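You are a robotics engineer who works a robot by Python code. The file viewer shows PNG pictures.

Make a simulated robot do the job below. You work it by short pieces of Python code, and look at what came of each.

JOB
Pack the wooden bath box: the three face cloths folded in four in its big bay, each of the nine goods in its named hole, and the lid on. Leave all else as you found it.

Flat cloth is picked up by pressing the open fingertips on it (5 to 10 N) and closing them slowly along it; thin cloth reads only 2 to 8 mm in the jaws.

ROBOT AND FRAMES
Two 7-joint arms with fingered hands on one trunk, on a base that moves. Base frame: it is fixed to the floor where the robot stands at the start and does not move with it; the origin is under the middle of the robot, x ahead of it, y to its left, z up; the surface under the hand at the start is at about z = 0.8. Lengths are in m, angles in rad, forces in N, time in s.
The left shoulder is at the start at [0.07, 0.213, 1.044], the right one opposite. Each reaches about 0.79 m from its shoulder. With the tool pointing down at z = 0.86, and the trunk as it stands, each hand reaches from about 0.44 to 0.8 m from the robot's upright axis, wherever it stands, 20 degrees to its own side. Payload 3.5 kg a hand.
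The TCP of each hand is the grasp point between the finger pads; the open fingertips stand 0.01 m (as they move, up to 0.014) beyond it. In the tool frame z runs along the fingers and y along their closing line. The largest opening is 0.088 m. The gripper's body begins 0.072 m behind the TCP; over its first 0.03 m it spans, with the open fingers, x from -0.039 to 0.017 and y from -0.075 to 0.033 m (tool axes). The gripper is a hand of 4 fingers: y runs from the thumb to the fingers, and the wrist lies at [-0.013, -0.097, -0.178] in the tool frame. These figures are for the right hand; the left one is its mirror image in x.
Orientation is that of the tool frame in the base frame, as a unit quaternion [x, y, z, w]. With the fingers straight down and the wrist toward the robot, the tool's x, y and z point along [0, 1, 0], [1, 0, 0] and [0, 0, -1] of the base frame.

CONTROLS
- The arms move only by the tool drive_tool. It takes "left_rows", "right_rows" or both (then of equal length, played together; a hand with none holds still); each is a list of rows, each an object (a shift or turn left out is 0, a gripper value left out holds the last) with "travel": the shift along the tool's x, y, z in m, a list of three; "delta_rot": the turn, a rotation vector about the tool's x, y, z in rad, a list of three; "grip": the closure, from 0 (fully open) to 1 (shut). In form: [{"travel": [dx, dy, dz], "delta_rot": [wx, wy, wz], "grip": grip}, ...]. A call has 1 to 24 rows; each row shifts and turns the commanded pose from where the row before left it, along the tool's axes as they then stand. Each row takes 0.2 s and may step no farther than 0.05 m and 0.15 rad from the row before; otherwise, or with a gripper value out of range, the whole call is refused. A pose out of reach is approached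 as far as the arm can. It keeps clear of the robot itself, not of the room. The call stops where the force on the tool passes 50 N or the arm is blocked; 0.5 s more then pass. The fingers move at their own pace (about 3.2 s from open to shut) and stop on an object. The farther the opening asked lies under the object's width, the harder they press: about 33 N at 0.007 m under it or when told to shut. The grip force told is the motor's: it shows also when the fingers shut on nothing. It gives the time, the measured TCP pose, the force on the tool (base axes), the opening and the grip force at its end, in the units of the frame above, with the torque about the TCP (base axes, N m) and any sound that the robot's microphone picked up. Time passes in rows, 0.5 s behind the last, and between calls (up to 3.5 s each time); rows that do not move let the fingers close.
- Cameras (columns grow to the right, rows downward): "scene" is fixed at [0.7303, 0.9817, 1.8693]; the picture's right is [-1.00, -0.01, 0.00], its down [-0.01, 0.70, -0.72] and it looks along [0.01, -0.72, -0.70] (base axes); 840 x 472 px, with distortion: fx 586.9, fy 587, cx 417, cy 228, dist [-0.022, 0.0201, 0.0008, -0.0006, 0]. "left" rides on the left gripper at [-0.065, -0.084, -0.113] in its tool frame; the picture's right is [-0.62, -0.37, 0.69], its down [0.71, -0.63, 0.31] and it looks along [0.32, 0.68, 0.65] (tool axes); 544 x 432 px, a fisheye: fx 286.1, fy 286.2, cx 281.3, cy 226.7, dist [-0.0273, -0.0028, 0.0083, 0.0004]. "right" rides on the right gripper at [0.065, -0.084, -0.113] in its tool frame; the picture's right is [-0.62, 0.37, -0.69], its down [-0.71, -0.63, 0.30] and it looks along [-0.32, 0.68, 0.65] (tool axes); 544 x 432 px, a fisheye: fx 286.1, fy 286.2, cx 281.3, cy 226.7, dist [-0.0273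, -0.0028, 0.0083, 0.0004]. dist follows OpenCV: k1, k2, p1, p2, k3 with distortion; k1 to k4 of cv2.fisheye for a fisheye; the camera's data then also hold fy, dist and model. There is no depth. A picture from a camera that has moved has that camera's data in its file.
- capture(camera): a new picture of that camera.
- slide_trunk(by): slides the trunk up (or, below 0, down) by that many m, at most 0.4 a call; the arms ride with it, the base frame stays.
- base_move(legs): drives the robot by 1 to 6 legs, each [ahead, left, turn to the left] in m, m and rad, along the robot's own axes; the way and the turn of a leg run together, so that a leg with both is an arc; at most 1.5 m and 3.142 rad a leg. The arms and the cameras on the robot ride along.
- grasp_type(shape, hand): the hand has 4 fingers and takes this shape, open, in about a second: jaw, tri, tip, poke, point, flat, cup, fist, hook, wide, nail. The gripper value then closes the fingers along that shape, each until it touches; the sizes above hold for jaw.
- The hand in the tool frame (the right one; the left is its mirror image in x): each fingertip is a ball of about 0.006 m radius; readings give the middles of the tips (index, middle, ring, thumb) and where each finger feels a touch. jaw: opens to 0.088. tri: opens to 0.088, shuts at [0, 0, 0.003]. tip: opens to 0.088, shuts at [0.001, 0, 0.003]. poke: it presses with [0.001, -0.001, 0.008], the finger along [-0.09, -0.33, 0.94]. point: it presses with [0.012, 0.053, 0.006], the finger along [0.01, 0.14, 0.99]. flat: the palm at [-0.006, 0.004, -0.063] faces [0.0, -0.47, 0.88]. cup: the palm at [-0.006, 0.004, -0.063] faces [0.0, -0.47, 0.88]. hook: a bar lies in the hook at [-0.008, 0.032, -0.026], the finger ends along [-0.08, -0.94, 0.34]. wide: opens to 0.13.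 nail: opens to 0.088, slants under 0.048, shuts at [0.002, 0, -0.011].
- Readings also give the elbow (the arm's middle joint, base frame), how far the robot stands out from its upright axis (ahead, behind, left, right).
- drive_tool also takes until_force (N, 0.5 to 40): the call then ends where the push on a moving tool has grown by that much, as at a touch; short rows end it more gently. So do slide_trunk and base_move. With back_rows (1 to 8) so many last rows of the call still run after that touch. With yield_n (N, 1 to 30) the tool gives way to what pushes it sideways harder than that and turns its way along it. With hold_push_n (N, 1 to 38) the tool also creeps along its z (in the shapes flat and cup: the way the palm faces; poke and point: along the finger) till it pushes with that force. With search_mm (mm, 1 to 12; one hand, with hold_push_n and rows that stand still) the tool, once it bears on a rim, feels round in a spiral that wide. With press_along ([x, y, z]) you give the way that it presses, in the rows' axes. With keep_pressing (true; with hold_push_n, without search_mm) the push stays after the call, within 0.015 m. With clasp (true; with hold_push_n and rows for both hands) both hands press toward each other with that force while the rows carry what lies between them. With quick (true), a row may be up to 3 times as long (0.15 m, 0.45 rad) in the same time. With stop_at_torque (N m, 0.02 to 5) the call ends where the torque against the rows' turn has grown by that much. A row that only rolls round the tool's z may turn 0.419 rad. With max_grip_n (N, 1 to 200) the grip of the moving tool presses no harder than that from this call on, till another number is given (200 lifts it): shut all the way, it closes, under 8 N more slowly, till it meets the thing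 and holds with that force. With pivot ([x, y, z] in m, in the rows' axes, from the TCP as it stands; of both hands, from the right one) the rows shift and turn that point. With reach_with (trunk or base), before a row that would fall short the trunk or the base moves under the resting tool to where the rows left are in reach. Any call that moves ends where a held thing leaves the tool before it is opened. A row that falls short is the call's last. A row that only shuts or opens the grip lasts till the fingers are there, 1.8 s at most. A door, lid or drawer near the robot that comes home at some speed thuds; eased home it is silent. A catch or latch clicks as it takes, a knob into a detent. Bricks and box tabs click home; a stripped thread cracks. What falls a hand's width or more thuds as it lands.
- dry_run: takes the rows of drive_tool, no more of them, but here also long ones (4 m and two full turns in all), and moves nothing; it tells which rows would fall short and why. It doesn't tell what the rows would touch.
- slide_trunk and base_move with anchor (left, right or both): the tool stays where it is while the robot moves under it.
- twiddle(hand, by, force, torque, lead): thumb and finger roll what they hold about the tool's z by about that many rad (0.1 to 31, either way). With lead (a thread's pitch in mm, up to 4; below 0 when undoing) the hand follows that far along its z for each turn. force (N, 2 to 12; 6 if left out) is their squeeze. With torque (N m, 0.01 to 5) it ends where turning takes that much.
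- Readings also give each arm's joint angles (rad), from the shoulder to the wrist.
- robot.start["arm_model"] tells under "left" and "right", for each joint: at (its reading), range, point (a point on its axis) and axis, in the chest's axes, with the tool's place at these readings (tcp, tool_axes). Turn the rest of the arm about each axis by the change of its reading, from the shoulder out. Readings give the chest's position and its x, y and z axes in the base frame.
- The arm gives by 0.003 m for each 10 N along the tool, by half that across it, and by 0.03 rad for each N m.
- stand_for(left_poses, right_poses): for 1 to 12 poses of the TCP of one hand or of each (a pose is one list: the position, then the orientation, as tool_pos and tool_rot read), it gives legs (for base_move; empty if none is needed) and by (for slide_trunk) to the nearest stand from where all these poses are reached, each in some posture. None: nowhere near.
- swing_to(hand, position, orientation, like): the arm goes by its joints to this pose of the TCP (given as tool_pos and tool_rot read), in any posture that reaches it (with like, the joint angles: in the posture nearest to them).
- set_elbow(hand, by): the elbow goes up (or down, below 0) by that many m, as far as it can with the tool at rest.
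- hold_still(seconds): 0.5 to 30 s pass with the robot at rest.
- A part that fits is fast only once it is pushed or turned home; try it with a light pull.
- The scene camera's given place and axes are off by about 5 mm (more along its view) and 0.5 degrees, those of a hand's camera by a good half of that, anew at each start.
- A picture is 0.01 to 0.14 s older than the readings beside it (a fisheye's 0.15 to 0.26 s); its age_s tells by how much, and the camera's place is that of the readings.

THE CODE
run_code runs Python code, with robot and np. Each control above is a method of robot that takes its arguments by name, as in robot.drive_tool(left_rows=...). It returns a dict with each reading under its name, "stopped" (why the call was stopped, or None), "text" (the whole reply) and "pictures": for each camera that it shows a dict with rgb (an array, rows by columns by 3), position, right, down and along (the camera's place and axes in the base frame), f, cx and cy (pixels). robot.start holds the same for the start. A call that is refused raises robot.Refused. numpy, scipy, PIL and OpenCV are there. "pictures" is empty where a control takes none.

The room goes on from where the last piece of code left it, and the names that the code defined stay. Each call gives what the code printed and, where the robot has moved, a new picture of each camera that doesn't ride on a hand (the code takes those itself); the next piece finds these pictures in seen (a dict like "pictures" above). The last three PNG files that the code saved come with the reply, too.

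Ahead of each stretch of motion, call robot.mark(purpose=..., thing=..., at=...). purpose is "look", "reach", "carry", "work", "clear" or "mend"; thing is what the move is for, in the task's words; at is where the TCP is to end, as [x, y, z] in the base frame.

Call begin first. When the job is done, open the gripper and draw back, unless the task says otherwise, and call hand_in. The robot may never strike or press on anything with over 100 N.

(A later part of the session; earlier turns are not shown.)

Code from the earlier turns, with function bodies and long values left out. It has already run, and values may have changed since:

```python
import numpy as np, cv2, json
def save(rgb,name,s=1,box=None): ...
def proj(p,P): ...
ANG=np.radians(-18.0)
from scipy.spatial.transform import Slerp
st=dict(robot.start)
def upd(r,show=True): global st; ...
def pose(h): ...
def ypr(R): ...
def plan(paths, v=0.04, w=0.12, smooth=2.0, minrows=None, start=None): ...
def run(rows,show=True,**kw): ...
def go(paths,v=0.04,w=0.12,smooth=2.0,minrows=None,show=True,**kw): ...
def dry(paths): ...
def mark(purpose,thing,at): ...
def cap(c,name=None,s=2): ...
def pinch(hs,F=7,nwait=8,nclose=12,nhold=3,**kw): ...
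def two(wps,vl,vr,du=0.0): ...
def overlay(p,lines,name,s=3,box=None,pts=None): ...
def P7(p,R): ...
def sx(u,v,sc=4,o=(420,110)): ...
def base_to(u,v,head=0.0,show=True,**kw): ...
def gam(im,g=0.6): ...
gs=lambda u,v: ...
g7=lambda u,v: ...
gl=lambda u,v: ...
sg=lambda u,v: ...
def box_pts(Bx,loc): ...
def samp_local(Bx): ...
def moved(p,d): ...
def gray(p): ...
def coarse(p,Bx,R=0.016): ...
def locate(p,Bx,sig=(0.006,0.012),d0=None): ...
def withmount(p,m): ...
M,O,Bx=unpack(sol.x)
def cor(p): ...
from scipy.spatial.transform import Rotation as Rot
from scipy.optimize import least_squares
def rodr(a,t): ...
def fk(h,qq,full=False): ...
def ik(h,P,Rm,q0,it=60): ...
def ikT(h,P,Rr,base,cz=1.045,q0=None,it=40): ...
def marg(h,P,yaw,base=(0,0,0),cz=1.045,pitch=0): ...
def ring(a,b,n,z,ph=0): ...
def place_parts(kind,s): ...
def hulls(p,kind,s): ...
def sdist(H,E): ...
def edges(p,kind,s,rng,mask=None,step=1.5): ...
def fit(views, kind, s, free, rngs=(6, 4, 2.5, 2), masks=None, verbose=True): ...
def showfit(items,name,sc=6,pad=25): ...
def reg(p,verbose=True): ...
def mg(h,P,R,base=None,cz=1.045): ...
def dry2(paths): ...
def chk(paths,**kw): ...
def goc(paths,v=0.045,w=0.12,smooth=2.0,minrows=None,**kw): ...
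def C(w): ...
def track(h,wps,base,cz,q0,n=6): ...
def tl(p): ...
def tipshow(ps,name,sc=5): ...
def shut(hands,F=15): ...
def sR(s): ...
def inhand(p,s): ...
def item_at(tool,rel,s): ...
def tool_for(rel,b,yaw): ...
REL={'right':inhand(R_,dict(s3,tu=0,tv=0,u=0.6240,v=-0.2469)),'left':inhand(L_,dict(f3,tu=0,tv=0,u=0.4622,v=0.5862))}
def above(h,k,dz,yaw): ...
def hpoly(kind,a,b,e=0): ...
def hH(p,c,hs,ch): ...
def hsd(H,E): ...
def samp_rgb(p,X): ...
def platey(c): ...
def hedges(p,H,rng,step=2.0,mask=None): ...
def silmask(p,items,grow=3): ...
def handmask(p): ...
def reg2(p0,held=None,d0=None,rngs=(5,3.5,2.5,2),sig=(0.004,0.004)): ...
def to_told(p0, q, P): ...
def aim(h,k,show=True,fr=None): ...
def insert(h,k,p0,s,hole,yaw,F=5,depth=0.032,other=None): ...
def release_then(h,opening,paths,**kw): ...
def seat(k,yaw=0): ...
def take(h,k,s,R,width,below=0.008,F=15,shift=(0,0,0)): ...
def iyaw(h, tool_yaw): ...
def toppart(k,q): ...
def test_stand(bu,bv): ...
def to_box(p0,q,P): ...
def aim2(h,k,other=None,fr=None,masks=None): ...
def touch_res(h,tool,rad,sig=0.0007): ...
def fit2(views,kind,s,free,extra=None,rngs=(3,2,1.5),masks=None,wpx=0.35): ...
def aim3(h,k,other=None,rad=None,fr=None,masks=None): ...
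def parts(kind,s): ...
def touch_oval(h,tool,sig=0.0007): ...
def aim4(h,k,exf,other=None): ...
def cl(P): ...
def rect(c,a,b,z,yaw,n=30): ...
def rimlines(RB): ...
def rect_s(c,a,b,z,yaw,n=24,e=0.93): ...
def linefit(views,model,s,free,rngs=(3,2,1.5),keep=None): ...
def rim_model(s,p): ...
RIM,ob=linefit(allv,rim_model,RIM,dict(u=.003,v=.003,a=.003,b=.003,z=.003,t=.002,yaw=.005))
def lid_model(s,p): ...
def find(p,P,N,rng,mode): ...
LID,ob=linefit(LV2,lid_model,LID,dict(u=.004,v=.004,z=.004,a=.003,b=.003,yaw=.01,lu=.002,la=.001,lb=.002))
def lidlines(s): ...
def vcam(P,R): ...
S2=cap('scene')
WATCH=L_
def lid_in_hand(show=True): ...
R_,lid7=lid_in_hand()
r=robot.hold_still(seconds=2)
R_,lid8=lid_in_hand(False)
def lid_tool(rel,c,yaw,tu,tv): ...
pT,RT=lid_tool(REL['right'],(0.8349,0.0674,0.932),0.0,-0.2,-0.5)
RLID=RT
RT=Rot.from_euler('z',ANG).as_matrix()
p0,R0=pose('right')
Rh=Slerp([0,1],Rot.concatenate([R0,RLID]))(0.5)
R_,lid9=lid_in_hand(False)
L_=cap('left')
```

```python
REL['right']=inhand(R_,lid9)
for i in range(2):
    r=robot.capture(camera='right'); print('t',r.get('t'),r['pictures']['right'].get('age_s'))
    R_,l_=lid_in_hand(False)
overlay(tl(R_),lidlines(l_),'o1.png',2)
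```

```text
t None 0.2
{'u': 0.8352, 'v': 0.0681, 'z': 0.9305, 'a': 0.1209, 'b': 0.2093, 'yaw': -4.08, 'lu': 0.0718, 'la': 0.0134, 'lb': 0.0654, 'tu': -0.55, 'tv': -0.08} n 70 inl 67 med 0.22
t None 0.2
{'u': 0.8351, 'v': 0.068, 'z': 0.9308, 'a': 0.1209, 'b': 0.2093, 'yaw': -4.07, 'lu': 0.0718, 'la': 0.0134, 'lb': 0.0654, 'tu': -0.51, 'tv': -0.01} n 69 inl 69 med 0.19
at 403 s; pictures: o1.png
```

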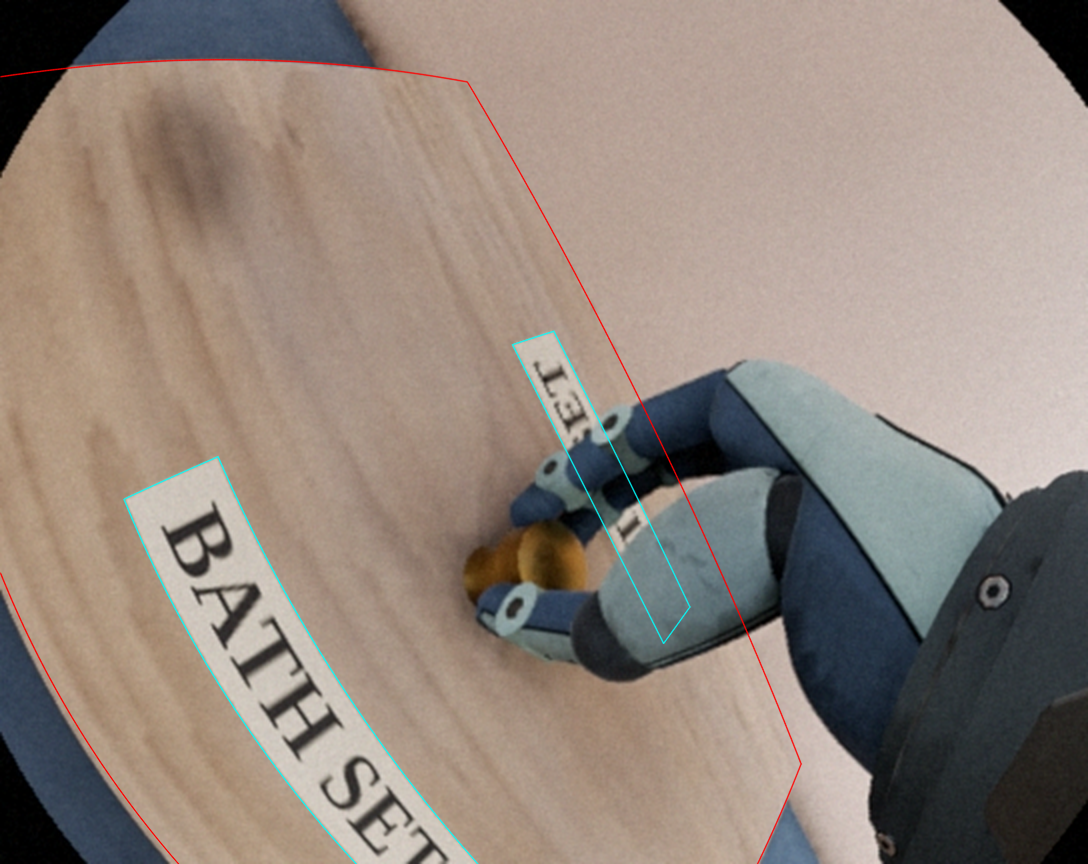

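```python
def seg_find(p,A,B_,rng,n=20,sign=0):
    t=np.linspace(0.04,0.96,n)[:,None]; P=A*(1-t)+B_*t; uv=np.asarray(proj(p,P)); tg=np.asarray(proj(p,P+0.001*(B_-A)/np.linalg.norm(B_-A)))-uv
    tg/=np.linalg.norm(tg,axis=1)[:,None]; nn=np.c_[tg[:,1],-tg[:,0]]
    ts=np.arange(-rng-1,rng+1.01,0.25); c=sum(samp_rgb(p,uv[:,None]+ts[None,:,None]*nn[:,None]+o*tg[:,None]) for o in(-2,-1,0,1,2))/5
    dv=c[:,4:]-c[:,:-4]; d=np.linalg.norm(dv,axis=-1) if sign==0 else sign*dv[...,0]; tc=ts[2:-2]; j=d.argmax(1); ar=np.arange(n)
    w=np.clip(d-0.6*d.max(1)[:,None],0,None)*(abs(tc[None]-tc[j][:,None])<1.6); off=(w*tc).sum(1)/(w.sum(1)+1e-9)
    ok=(j>1)&(j<len(tc)-2)&(d[ar,j]>6)&(uv[:,1]>4)&(uv[:,0]>4)&(uv[:,0]<p['rgb'].shape[1]-5)
    return t[ok],(uv+off[:,None]*nn)[ok],nn[ok]
def seg_fit(pf,segf,x0,sg,rngs=(3,2,1.5),signs=None):
    x=np.array(x0,float); x0=x.copy(); sg=np.array(sg)
    for rng in rngs:
        p=pf(x); ob=[seg_find(p,A,B_,rng,sign=0 if signs is None else signs[i]) for i,(A,B_) in enumerate(segf(x))]
        def res(y,raw=False):
            z=x0+y*sg; p=pf(z); e=[((np.asarray(proj(p,A*(1-t)+B_*t))-E)*nn).sum(1) if len(t) else np.zeros(0) for (A,B_),(t,E,nn) in zip(segf(z),ob)]
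            if raw: return e
            e=np.concatenate(e); fs=0.6; return np.r_[np.sign(e)*fs*np.sqrt(np.log1p((e/fs)**2)),y]
        y=least_squares(res,(x-x0)/sg,max_nfev=25).x; x=x0+y*sg
    print('segs',[(len(e),round(float(np.median(e)),2) if len(e) else None) for e in res(y,True)])
    return x,ob
Rb=Rot.from_euler('z',RIM['yaw']).as_matrix()
def bp(i,j,z,inset=0): return Rb@np.array([i*(RIM['a']-inset),j*(RIM['b']-inset),0])+[RIM['u'],RIM['v'],z]
ZR=RIM['z']; tt=RIM['t']
box_segs=[(bp(-1,1,ZR,tt),bp(1,1,ZR,tt)),(bp(-1,1,ZR,tt),bp(-1,-1,ZR,tt)),(bp(-1,1,0.802),bp(1,1,0.802)),(bp(-1,1,0.802),bp(-1,-1,0.802)),(bp(1,1,0.802),bp(1,1,ZR)),(bp(-1,-1,0.802),bp(-1,-1,ZR-0.01)),(bp(1,1,ZR),bp(1,-1,ZR)),(bp(1,-1,ZR),bp(-1,-1,ZR))]
cw=cor(WATCH); samp_rgb(cw,np.zeros((1,2)))
dW,ob=seg_fit(lambda x:moved(cw,x),lambda x:box_segs,np.zeros(6),[0.002]*3+[0.004]*3); print(np.round(dW[:3]*1000,1),np.round(np.degrees(dW[3:]),2))
L_=cap('left'); cl_=cor(L_); samp_rgb(cl_,np.zeros((1,2)))
dN,ob=seg_fit(lambda x:moved(cl_,x),lambda x:box_segs[:6],dW,[0.001]*3+[0.002]*3); print(np.round(dN[:3]*1000,1),np.round(np.degrees(dN[3:]),2))
qW=moved(cl_,dN)
TH=0.006; PD=0.007; PI=0.009; LA,LB=RIM['a'],RIM['b']
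def lid_wire(s,TH=TH,PD=PD,PI=PI):
    c=np.array([s['u'],s['v'],s['z']]); Rm=sR(s).as_matrix(); f=lambda P:P@Rm.T+c
    return [(f(rect(np.zeros(2),LA,LB,0,0)),(255,0,0)),(f(rect(np.zeros(2),LA,LB,-TH,0)[30:90]),(255,255,0)),(f(rect(np.zeros(2),LA-PI,LB-PI,-TH-PD,0)[30:90]),(0,255,255)),(f(cl(ring(0.01,0.01,24,0))),(0,255,0)),(f(cl(ring(0.013,0.013,24,0.026))),(0,255,0))]
sb=dict(l_,u=l_['u']-0.002,v=l_['v']-0.003,z=l_['z']-0.002,tv=l_['tv']+np.radians(0.5))
overlay(qW,lid_wire(sb)+[(np.linspace(A,B_,20),(255,0,255)) for A,B_ in box_segs[:6]],'o1.png',6,(245,10,505,245))
```

```text
segs [(19, 0.54), (20, -0.09), (20, -0.49), (20, -0.02), (12, 0.18), (20, -0.15), (19, 0.36), (20, -0.08)]
[-0.1  0.3 -1. ] [ 0.02 -0.15 -0.27]
segs [(20, 0.13), (20, -0.21), (20, -0.28), (20, -0.01), (13, 0.08), (20, 0.15)]
[-0.7 -0.7 -1. ] [-0.   -0.14 -0.29]
at 403 s; pictures: o1.png
```

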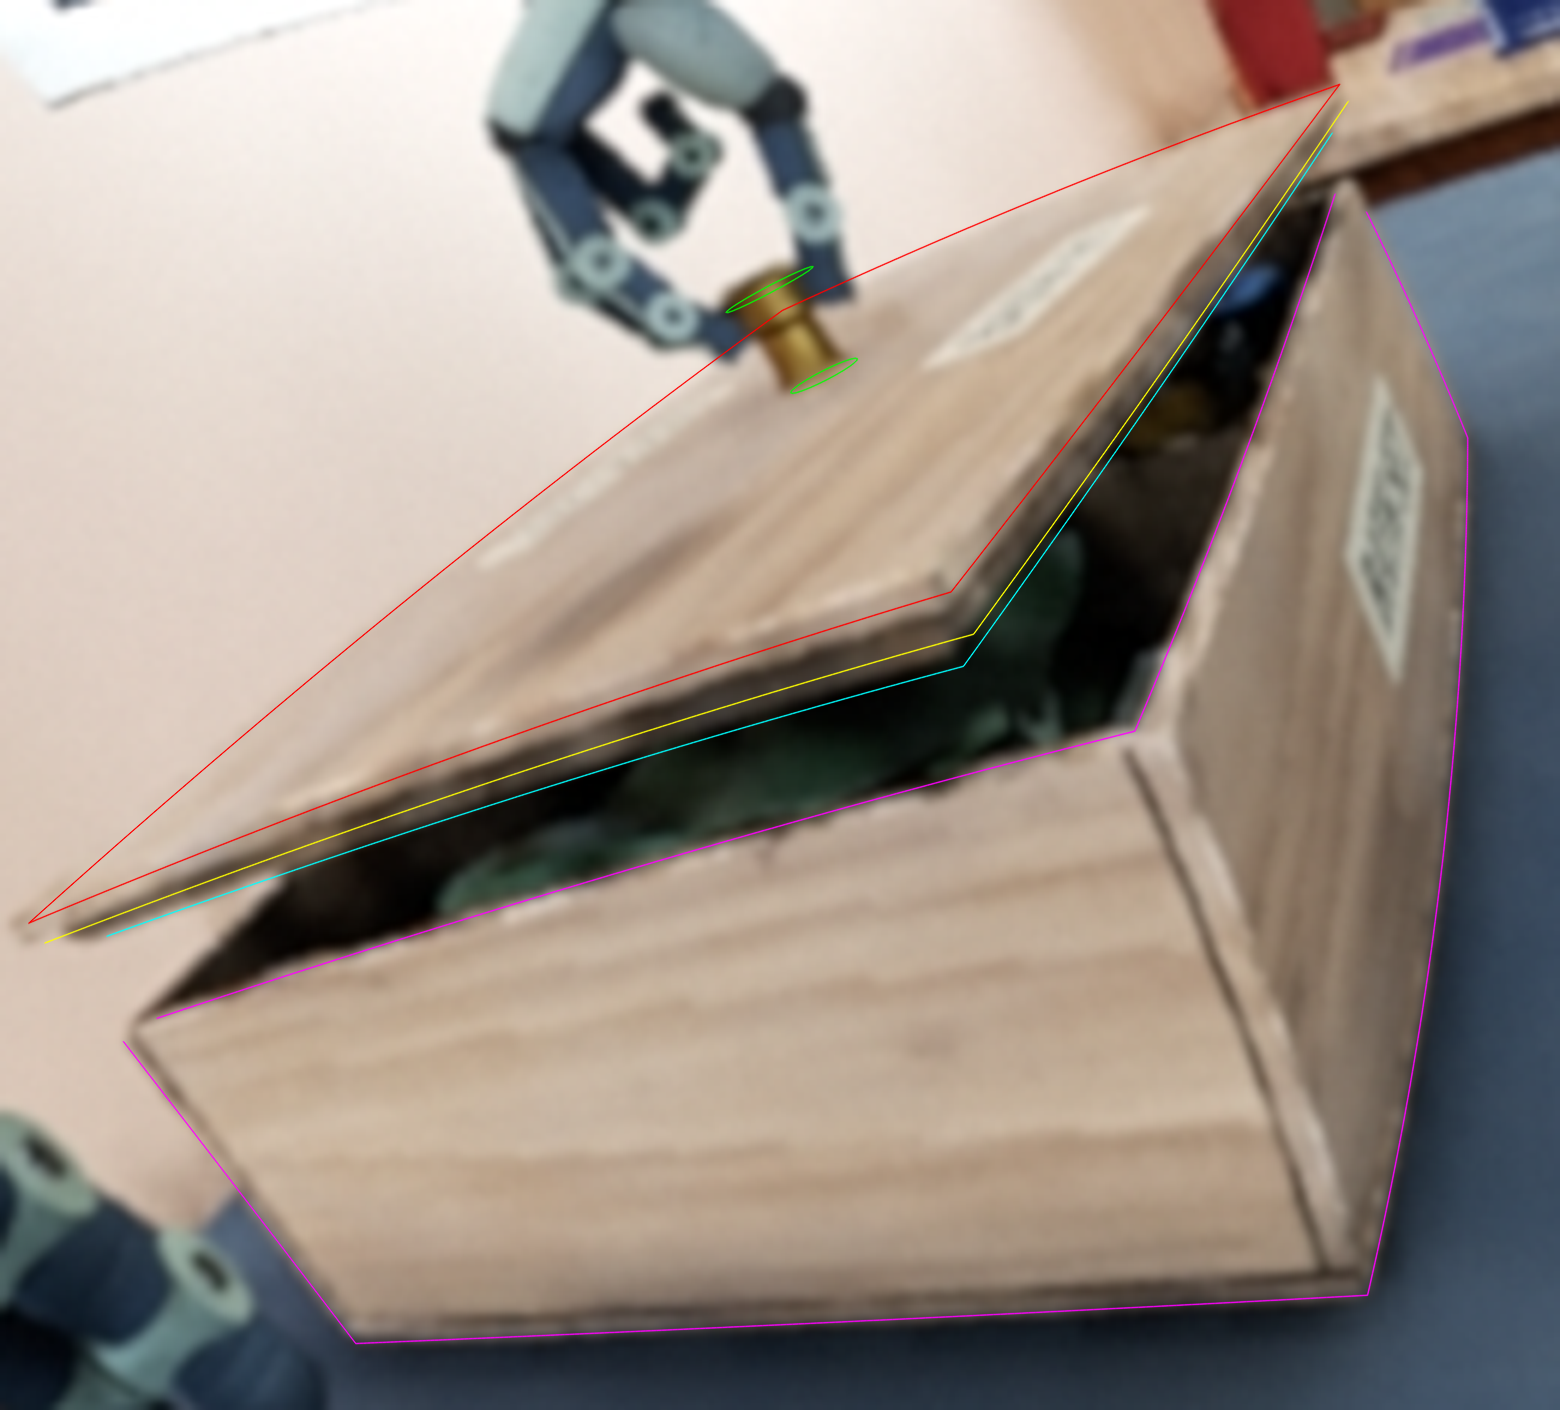

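```python
samp_rgb(S2,np.zeros((1,2))); gray(S2)
sc_segs=[(bp(1,1,ZR),bp(1,-1,ZR)),(bp(-1,1,ZR,tt),bp(1,1,ZR,tt)),(bp(-1,1,ZR,tt),bp(-1,-1,ZR,tt)),(bp(-1,1,0.802),bp(1,1,0.802)),(bp(-1,1,0.802),bp(-1,-1,0.802)),(bp(1,1,0.802),bp(1,1,ZR)),(bp(1,-1,ZR),bp(0.55,-1,ZR)),(bp(1,-1,ZR,tt),bp(-1,-1,ZR,tt))]
dS,ob=seg_fit(lambda x:moved(S2,x),lambda x:sc_segs,np.zeros(6),[0.006]*3+[0.008]*3,rngs=(6,4,3,2,1.5)); print(np.round(dS[:3]*1000,1),np.round(np.degrees(dS[3:]),2))
dS2,n,rms,_=locate(S2,Bx,sig=(0.002,0.002),d0=dS); print(np.round(dS2[:3]*1000,1),np.round(np.degrees(dS2[3:]),2),n,rms)
pc=np.array([[0.833,-0.03,0.86],[0.833,0.06,0.9]]); print(np.asarray(proj(moved(S2,dS),pc))-np.asarray(proj(moved(S2,dS2),pc)))
def lid_segs(x,view):
    s=dict(u=x[0],v=x[1],z=x[2],yaw=x[3],tu=x[4],tv=x[5]); th,pd,pi=x[6:9]; c=x[:3]; Rm=sR(s).as_matrix()
    f=lambda i,j,z=0,ins=0:Rm@np.array([i*(LA-ins),j*(LB-ins),z])+c
    g=lambda sg,i,j:Rm@np.array([sg*LID['lu']+i*LID['la'],j*LID['lb'],0])+c
    lab=lambda sg:[(g(sg,1,1),g(sg,1,-1)),(g(sg,-1,1),g(sg,-1,-1)),(g(sg,1,1),g(sg,-1,1)),(g(sg,1,-1),g(sg,-1,-1))]
    if view=='L': return [(f(1,1),f(1,-0.7)),(f(0.3,-1),f(-0.5,-1)),(f(0.6,1,-th),f(-1,1,-th)),(f(1,1,-th-pd,pi),f(-1,1,-th-pd,pi)),(f(-1,1,-th-pd,pi),f(-1,-1,-th-pd,pi)),(f(1,1),f(1,1,-th))]+lab(-1)[:2]
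    return [(f(1,1),f(1,-1)),(f(1,-1),f(0.3,-1)),(f(-0.5,-1),f(-1,-1)),(f(1,1,-th),f(-1,1,-th))]+lab(-1)+[lab(1)[0],lab(1)[2]]
def lid_fit(views,x0,sg,rngs=(4,3,2,1.5),wts=None):
    x=np.array(x0,float); x0=x.copy(); sg=np.array(sg)
    for rng in rngs:
        ob=[[seg_find(p,A,B_,rng*(0.6 if vn=='S' else 1) if rng>2 else rng,n=int(np.clip(np.linalg.norm(np.diff(np.asarray(proj(p,np.array([A,B_]))),axis=0))/4,2,25))) for A,B_ in lid_segs(x,vn)] for p,vn in views]
        def res(y,raw=False):
            z=x0+y*sg; e=[((np.asarray(proj(p,A*(1-t)+B_*t))-E)*nn).sum(1) if len(t) else np.zeros(0) for (p,vn),o in zip(views,ob) for (A,B_),(t,E,nn) in zip(lid_segs(z,vn),o)]
            if raw: return e
            e=np.concatenate(e); fs=0.5; return np.r_[np.sign(e)*fs*np.sqrt(np.log1p((e/fs)**2)),y]
        y=least_squares(res,(x-x0)/sg,max_nfev=25).x; x=x0+y*sg
    print('segs',[(len(e),round(float(np.median(e)),2) if len(e) else None) for e in res(y,True)])
    print('lid-box mm',np.round((x[:3]-[RIM['u'],RIM['v'],ZR])*1000,1),'yaw,tu,tv',np.round(np.degrees(x[3:6]-[RIM['yaw'],0,0]),2),'th,pd,pi',np.round(x[6:]*1000,1))
    return x
S3=cap('scene'); samp_rgb(S3,np.zeros((1,2))); qS=moved(S3,(dS+dS2)/2)
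x0=[sb['u']+0.001,sb['v'],sb['z']+0.002,sb['yaw'],sb['tu'],sb['tv'],0.006,0.008,0.009]
xl=lid_fit([(qW,'L'),(qS,'S')],x0,[.003,.003,.003,.006,.008,.008,.002,.002,.002])
def xs(x): return dict(u=x[0],v=x[1],z=x[2],yaw=x[3],tu=x[4],tv=x[5])
overlay(qW,lid_wire(xs(xl),*xl[6:]),'o1.png',6,(245,10,505,245))
overlay(qS,[(np.linspace(A,B_,10),(255,0,0)) for A,B_ in lid_segs(xl,'S')]+[(np.linspace(A,B_,10),(255,0,255)) for A,B_ in sc_segs[1:6]],'o2.png',7,(300,112,470,280))
```

```text
segs [(17, -0.14), (20, -0.05), (20, 0.1), (20, 0.33), (20, -0.02), (20, 0.03), (19, 1.45), (19, 0.15)]
[0.3 4.2 1.2] [-0.03 -0.11 -0.26]
[-0.5  0.1  0.4] [ 0.   -0.04 -0.13] 158 0.18276732455806763
[[ 0.0481 -0.0381]
 [ 0.137  -0.0657]]
segs [(21, -0.08), (9, 0.35), (25, -0.01), (23, 0.11), (23, -0.15), (2, 0.05), (8, -1.12), (7, 0.01), (25, 0.31), (5, 0.68), (5, 0.3), (24, -0.05), (5, -0.26), (9, 0.15), (2, -0.22), (2, -0.08), (3, -0.27), (2, 0.1)]
lid-box mm [-1.5  6.3 34.2] yaw,tu,tv [-3.8  -0.13 -0.2 ] th,pd,pi [4.7 9.2 9.7]
at 403 s; pictures: o1.png, o2.png
```

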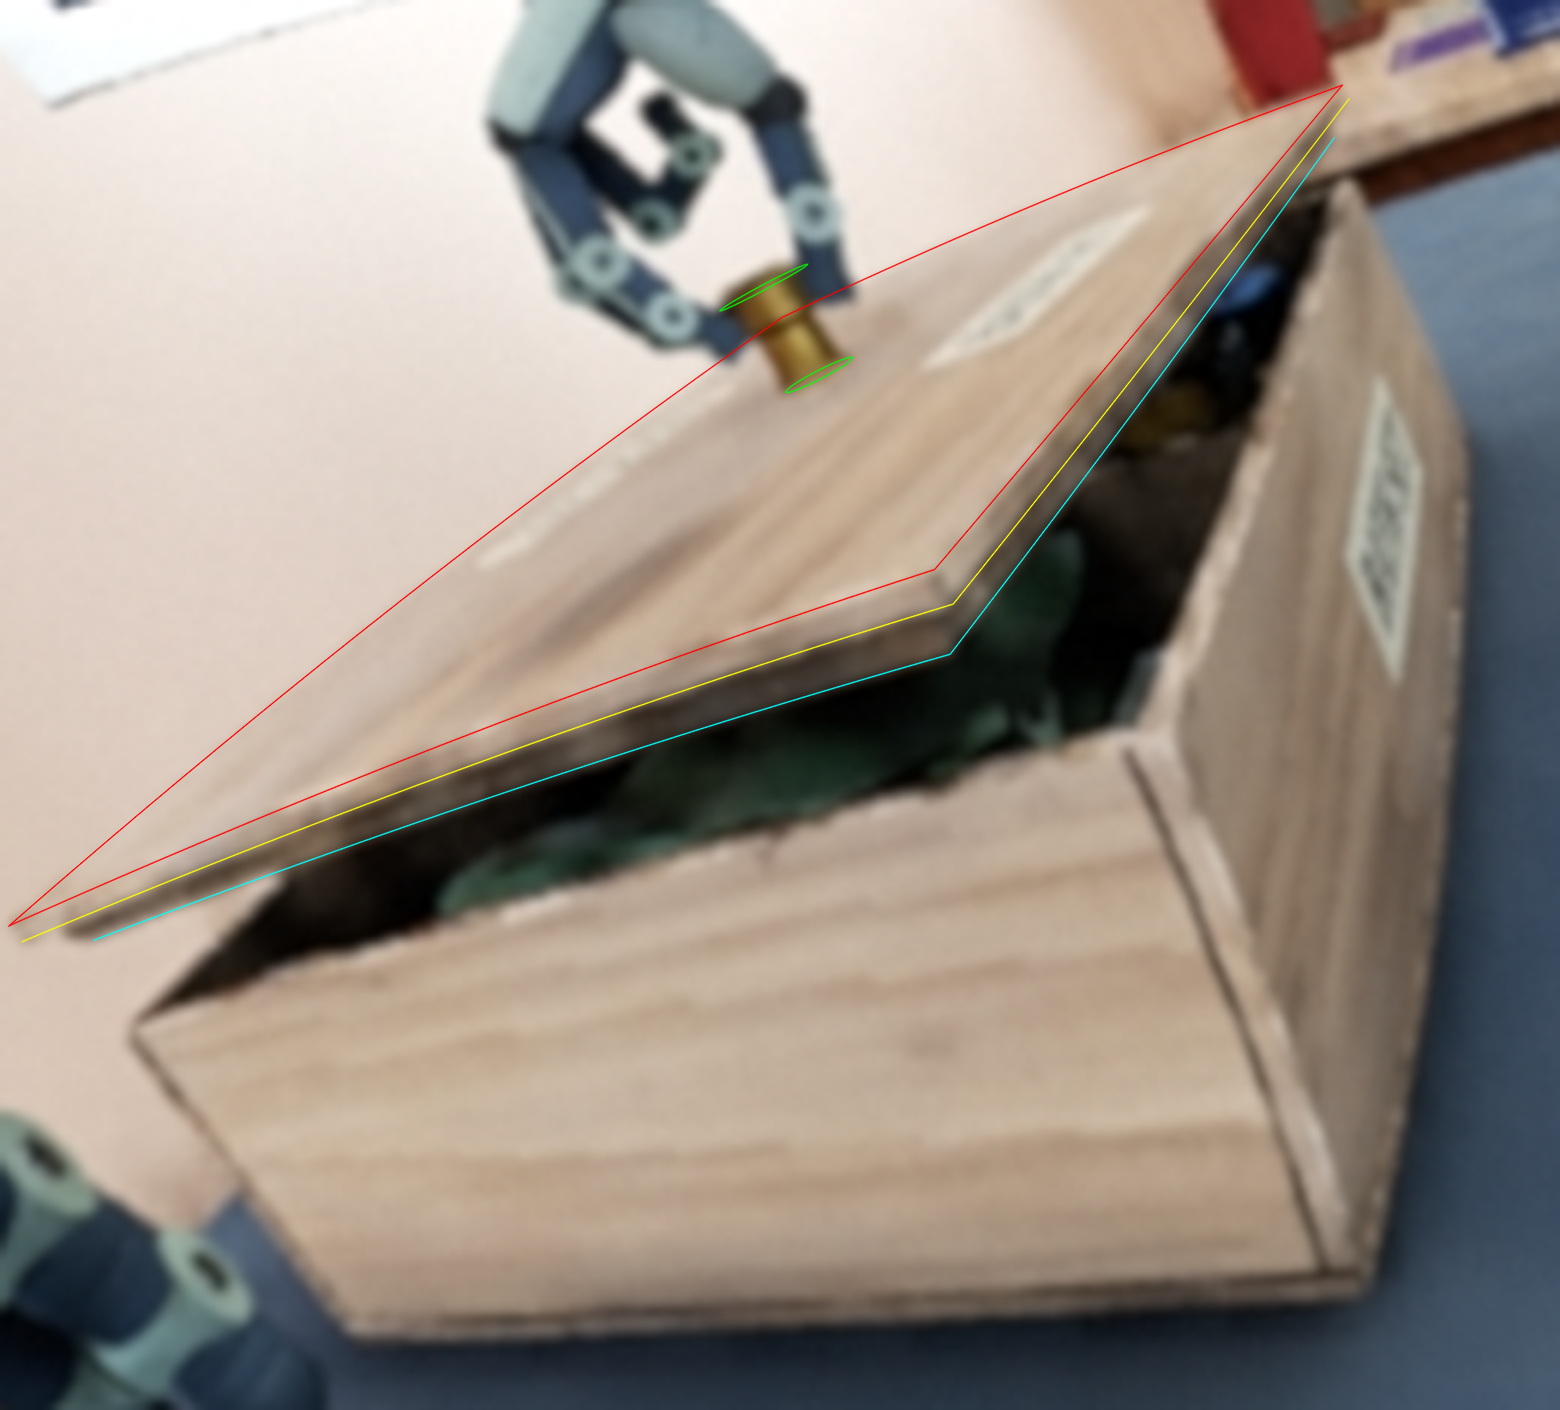

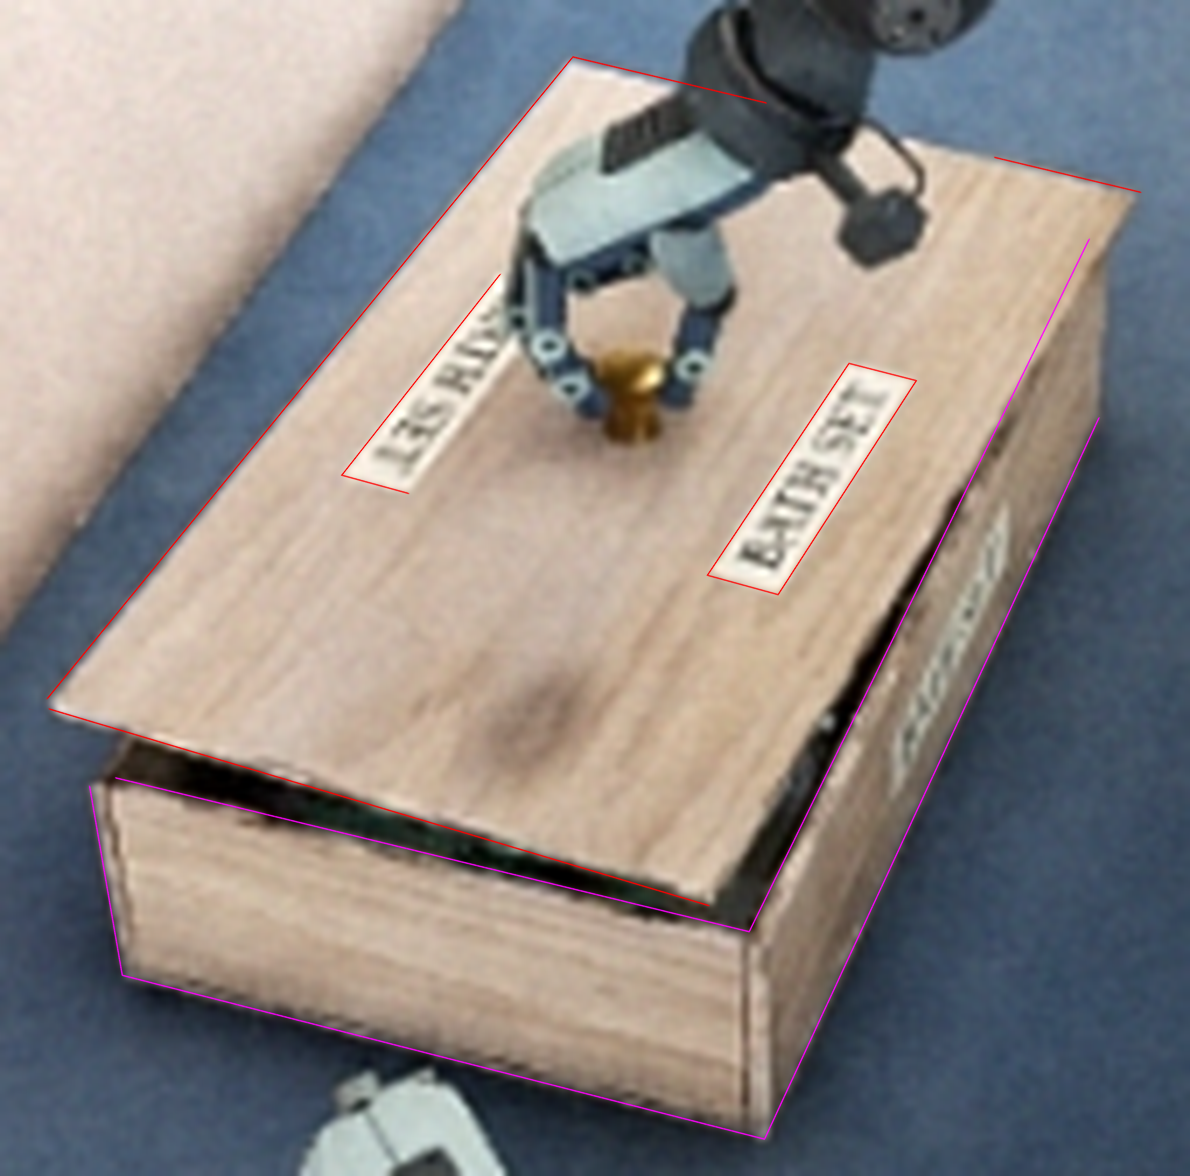

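```python
REL['right']=inhand(R_,l_)
def lid_move(dxyz,dyaw,dtu=0,dtv=0):
    P,R=pose('right'); c=P+R.apply(REL['right'][0])
    D=Rot.from_rotvec(np.radians([-dtv,dtu,0]))*Rot.from_euler('z',dyaw,degrees=True); Rn=D*R
    return c+dxyz-Rn.apply(REL['right'][0]),Rn
Pn,Rn=lid_move(np.array([0.0012,-0.005,-0.0135]),4.7,0.1,0.15); print(Pn,ypr(Rn))
mark('carry','lid',Pn)
goc({'right':[(Pn,Rn,1.0)]},v=0.004,w=0.025,smooth=2.5)
def lid_meas(xprev,shift,dyaw):
    global qW,qS
    Rp,lh=lid_in_hand(False); REL['right']=inhand(Rp,lh)
    L1=cap('left'); c1=cor(L1); samp_rgb(c1,np.zeros((1,2)))
    d,ob=seg_fit(lambda x:moved(c1,x),lambda x:box_segs[2:6],dN,[0.0004]*3+[0.001]*3,rngs=(2,1.5)); qW=moved(c1,d)
    S=cap('scene'); samp_rgb(S,np.zeros((1,2))); qS=moved(S,(dS+dS2)/2)
    x0=np.array(xprev); x0[:3]+=shift; x0[3]=lh['yaw']+dyaw
    x=lid_fit([(qW,'L'),(qS,'S')],x0,[.003,.003,.003,.006,.008,.008,.0005,.0005,.0005],rngs=(3,2,1.5))
    overlay(qW,lid_wire(xs(x),*x[6:]),'o1.png',6,(245,10,505,245))
    overlay(qS,[(np.linspace(A,B_,10),(255,0,0)) for A,B_ in lid_segs(x,'S')],'o2.png',7,(300,112,470,280))
    return x,lh
yoff=xl[3]-l_['yaw']
xl2,lh2=lid_meas(xl,np.array([0.0012,-0.005,-0.0135]),yoff)
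print(st['right_fingertips'])
```

```text
[0.8363 0.0651 0.9415] [20.6  0.4 -1.5]
rows 7
t=405.2 stopped=None base(uv)=[0.379  0.0634] head=-0.3 chestz=1.185
  left [0.7601 0.4155 0.8955] [-34.9  25.1 -17.7] F [-0.6  0.2  0. ] open 0.0348 gf 0.0
  right [0.8367 0.0649 0.9415] [20.6  0.6 -1.5] F [-0.7 -0.5 -3.9] open 0.0155 gf 15.9
  | right_touch: [[0.0035, 0.0065, 0.0029], [-0.0071, 0.0094, 0.0027], -, [-0.0012, -0.0152, 0.0025]] | right joints allow a turn about the tool's z of: [0.175, -3.491]
{'u': 0.8372, 'v': 0.0613, 'z': 0.9171, 'a': 0.1209, 'b': 0.2093, 'yaw': 1.53, 'lu': 0.0718, 'la': 0.0134, 'lb': 0.0654, 'tu': 0.18, 'tv': 1.61} n 74 inl 71 med 0.23
segs [(20, -0.1), (20, -0.08), (9, 0.08), (20, 0.13)]
segs [(13, 0.48), (9, -0.94), (14, 1.18), (25, -0.1), (15, -0.13), (1, -0.82), (6, -0.65), (6, 0.04), (25, 0.18), (5, 0.35), (5, 0.02), (25, 0.04), (8, 1.41), (8, -0.41), (2, -0.1), (2, -0.16), (4, -0.31), (2, 0.06)]
lid-box mm [-1.2  2.  22.7] yaw,tu,tv [1.81 0.26 0.44] th,pd,pi [4.7 8.7 9.9]
[[0.007, 0.0099, 0.0044], [-0.0078, 0.0129, 0.0028], [-0.0205, -0.0044, -0.0544], [0.0002, -0.0192, 0.0023]]
at 405 s; pictures: scene, o1.png, o2.png
```

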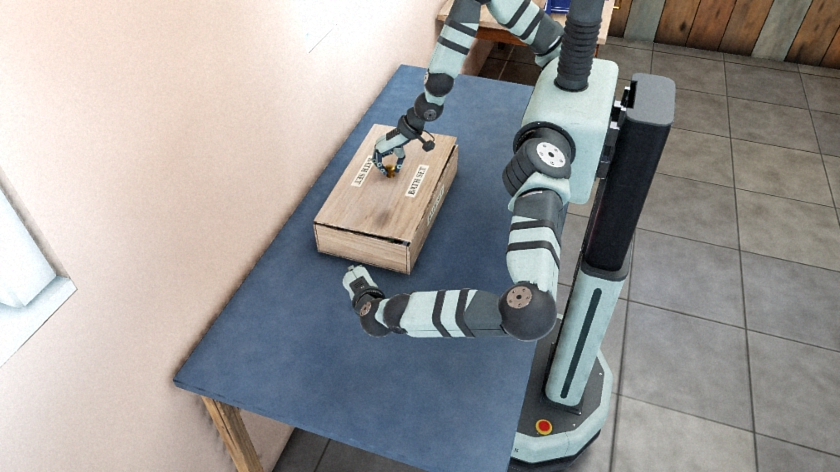

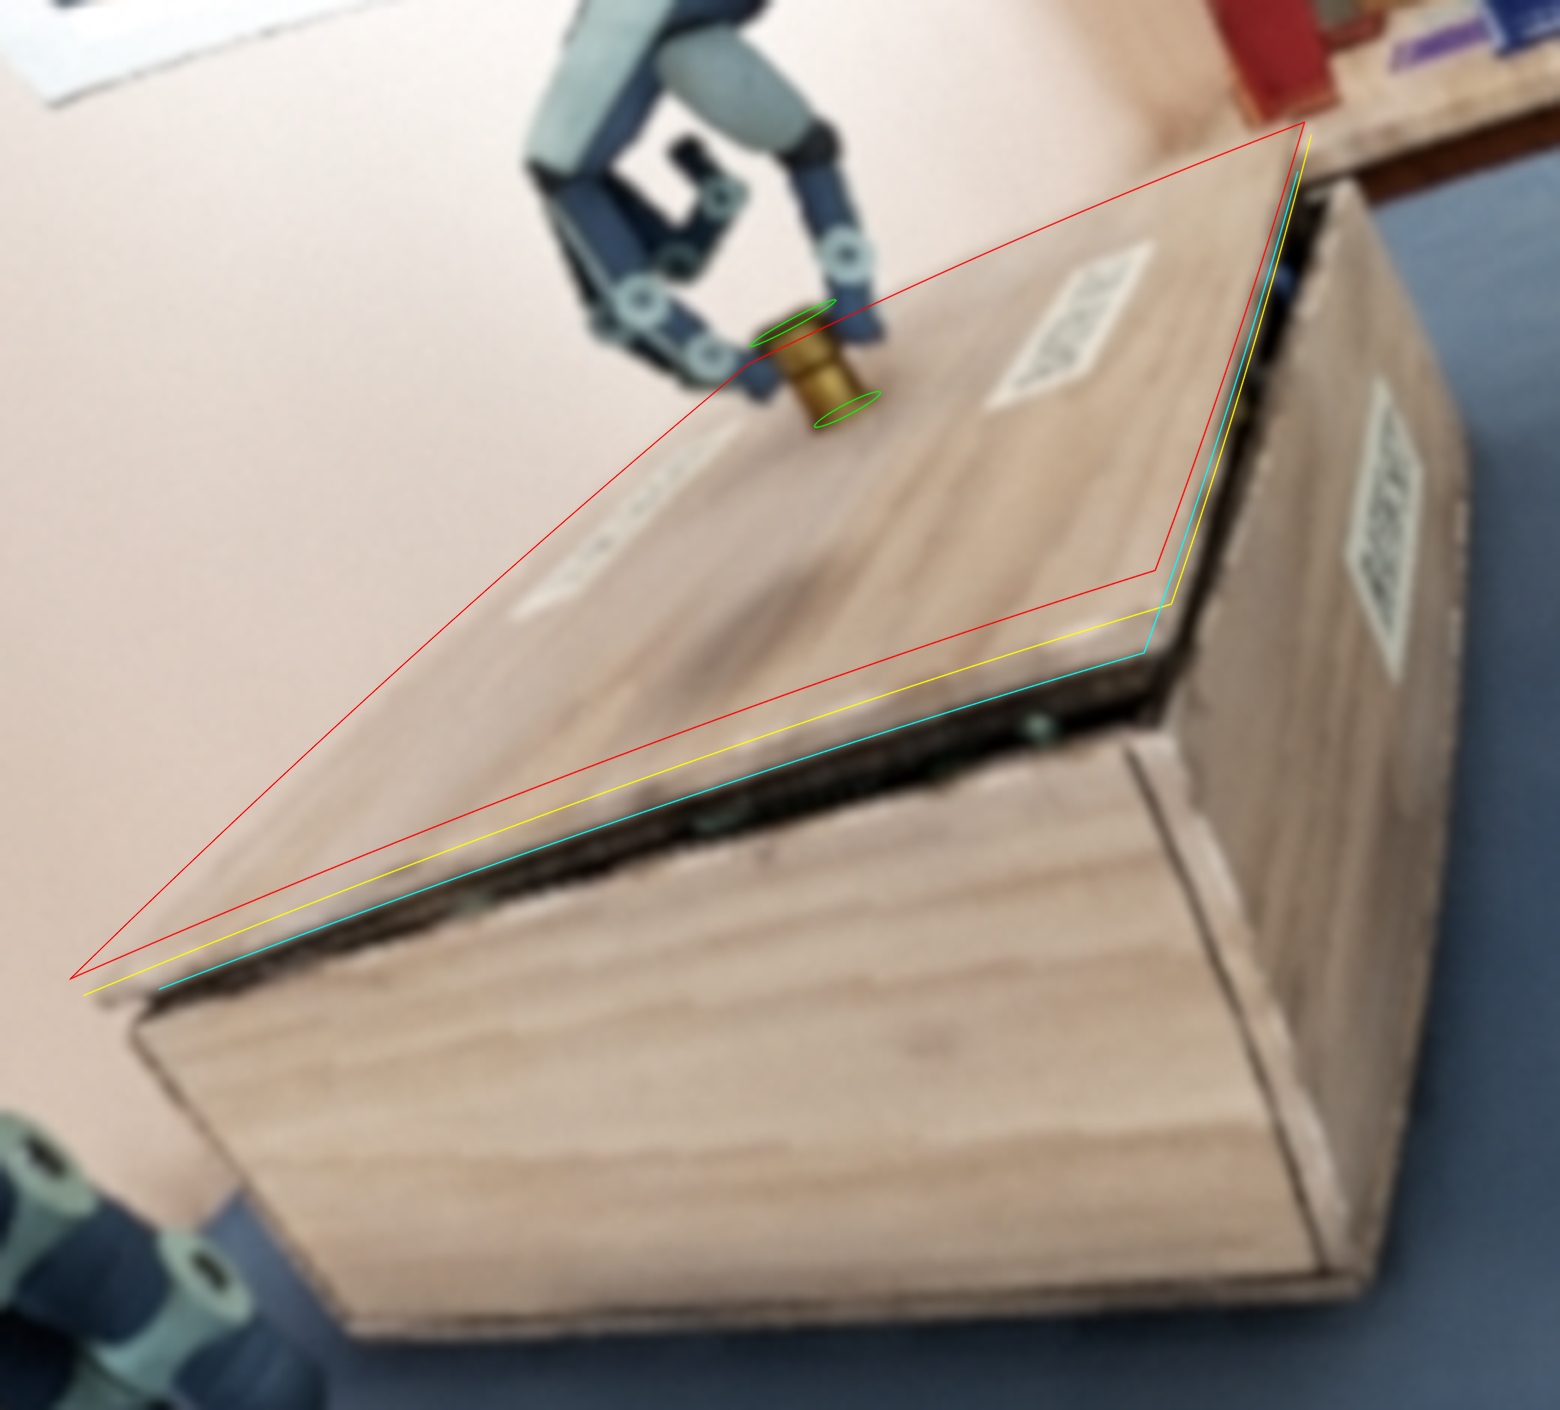

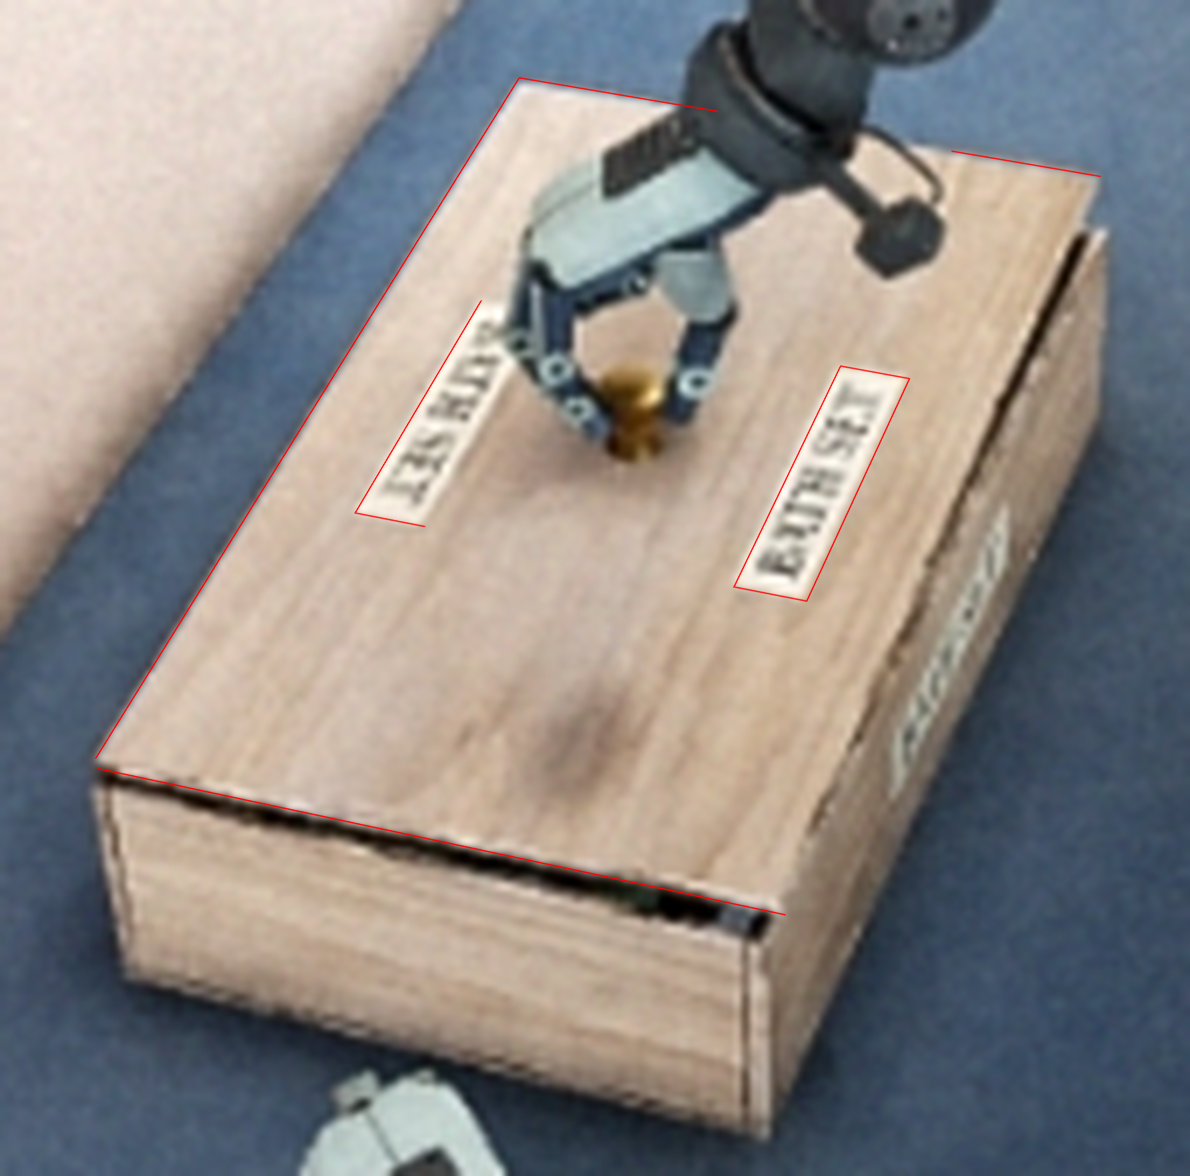

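```python
hist=[(405.2,lh2)]
for i in range(6):
    r=robot.hold_still(seconds=0.5); upd(r,False)
    Rp,lh=lid_in_hand(False); REL['right']=inhand(Rp,lh); hist.append((st['t'],lh))
    print(st['t'],st['right_force'],st['right_ft_torque'],st['right_grasp_force'])
```

```text
{'u': 0.8374, 'v': 0.0612, 'z': 0.9169, 'a': 0.1209, 'b': 0.2093, 'yaw': 1.21, 'lu': 0.0718, 'la': 0.0134, 'lb': 0.0654, 'tu': 0.14, 'tv': 1.53} n 72 inl 71 med 0.21
405.7 [-0.7, -0.4, -3.9] [0.05, -0.13, 0.01] 16.3
{'u': 0.8373, 'v': 0.0614, 'z': 0.917, 'a': 0.1209, 'b': 0.2093, 'yaw': 1.09, 'lu': 0.0718, 'la': 0.0134, 'lb': 0.0654, 'tu': 0.24, 'tv': 1.0} n 73 inl 70 med 0.24
406.2 [-0.7, -0.4, -3.9] [0.06, -0.13, 0.01] 16.3
{'u': 0.837, 'v': 0.0614, 'z': 0.9174, 'a': 0.1209, 'b': 0.2093, 'yaw': 1.28, 'lu': 0.0718, 'la': 0.0134, 'lb': 0.0654, 'tu': 0.39, 'tv': 0.99} n 73 inl 73 med 0.23
406.7 [-0.7, -0.4, -3.8] [0.05, -0.13, 0.0] 16.2
{'u': 0.8372, 'v': 0.0613, 'z': 0.917, 'a': 0.1209, 'b': 0.2093, 'yaw': 1.21, 'lu': 0.0718, 'la': 0.0134, 'lb': 0.0654, 'tu': 0.2, 'tv': 1.22} n 72 inl 71 med 0.24
407.2 [-0.7, -0.4, -3.9] [0.06, -0.13, 0.01] 15.8
{'u': 0.8374, 'v': 0.0612, 'z': 0.9167, 'a': 0.1209, 'b': 0.2093, 'yaw': 1.17, 'lu': 0.0718, 'la': 0.0134, 'lb': 0.0654, 'tu': 0.07, 'tv': 1.34} n 71 inl 70 med 0.22
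407.7 [-0.6, -0.2, -4.0] [0.05, -0.12, 0.0] 16.2
{'u': 0.8374, 'v': 0.0613, 'z': 0.9168, 'a': 0.1209, 'b': 0.2093, 'yaw': 1.22, 'lu': 0.0718, 'la': 0.0134, 'lb': 0.0654, 'tu': 0.16, 'tv': 1.21} n 73 inl 71 med 0.22
408.2 [-0.7, -0.3, -3.9] [0.05, -0.13, 0.0] 16.2
at 408 s; pictures: scene
```

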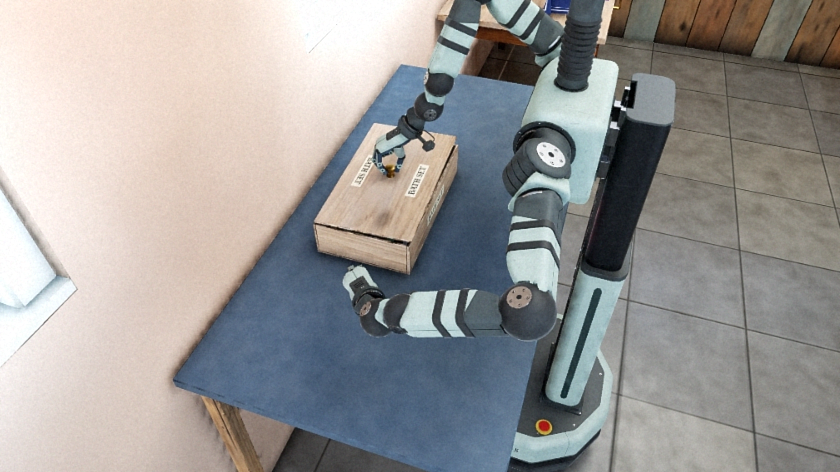

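```python
x0=np.array(xl); x0[:3]+=[0.002,-0.0065,-0.0135]; x0[4]=lh['tu']+(xl[4]-l_['tu']); x0[5]=lh['tv']+(xl[5]-l_['tv'])
xl2,lh2=lid_meas(x0,np.zeros(3),yoff)
```

```text
{'u': 0.8374, 'v': 0.0614, 'z': 0.9167, 'a': 0.1209, 'b': 0.2093, 'yaw': 1.24, 'lu': 0.0718, 'la': 0.0134, 'lb': 0.0654, 'tu': 0.15, 'tv': 1.2} n 72 inl 70 med 0.22
segs [(20, -0.11), (20, -0.11), (13, 0.07), (20, 0.13)]
segs [(25, 0.04), (9, 0.05), (25, 0.01), (10, -0.1), (17, 0.14), (2, -0.52), (7, -1.1), (6, -0.23), (25, 0.08), (5, 0.1), (5, 0.12), (24, 0.02), (4, -0.43), (8, -0.1), (2, -0.04), (2, -0.15), (4, -0.36), (2, 0.1)]
lid-box mm [ 0.1 -0.5 21.1] yaw,tu,tv [1.65 0.59 0.99] th,pd,pi [4.9 9.2 9.6]
at 408 s; pictures: o1.png, o2.png
```

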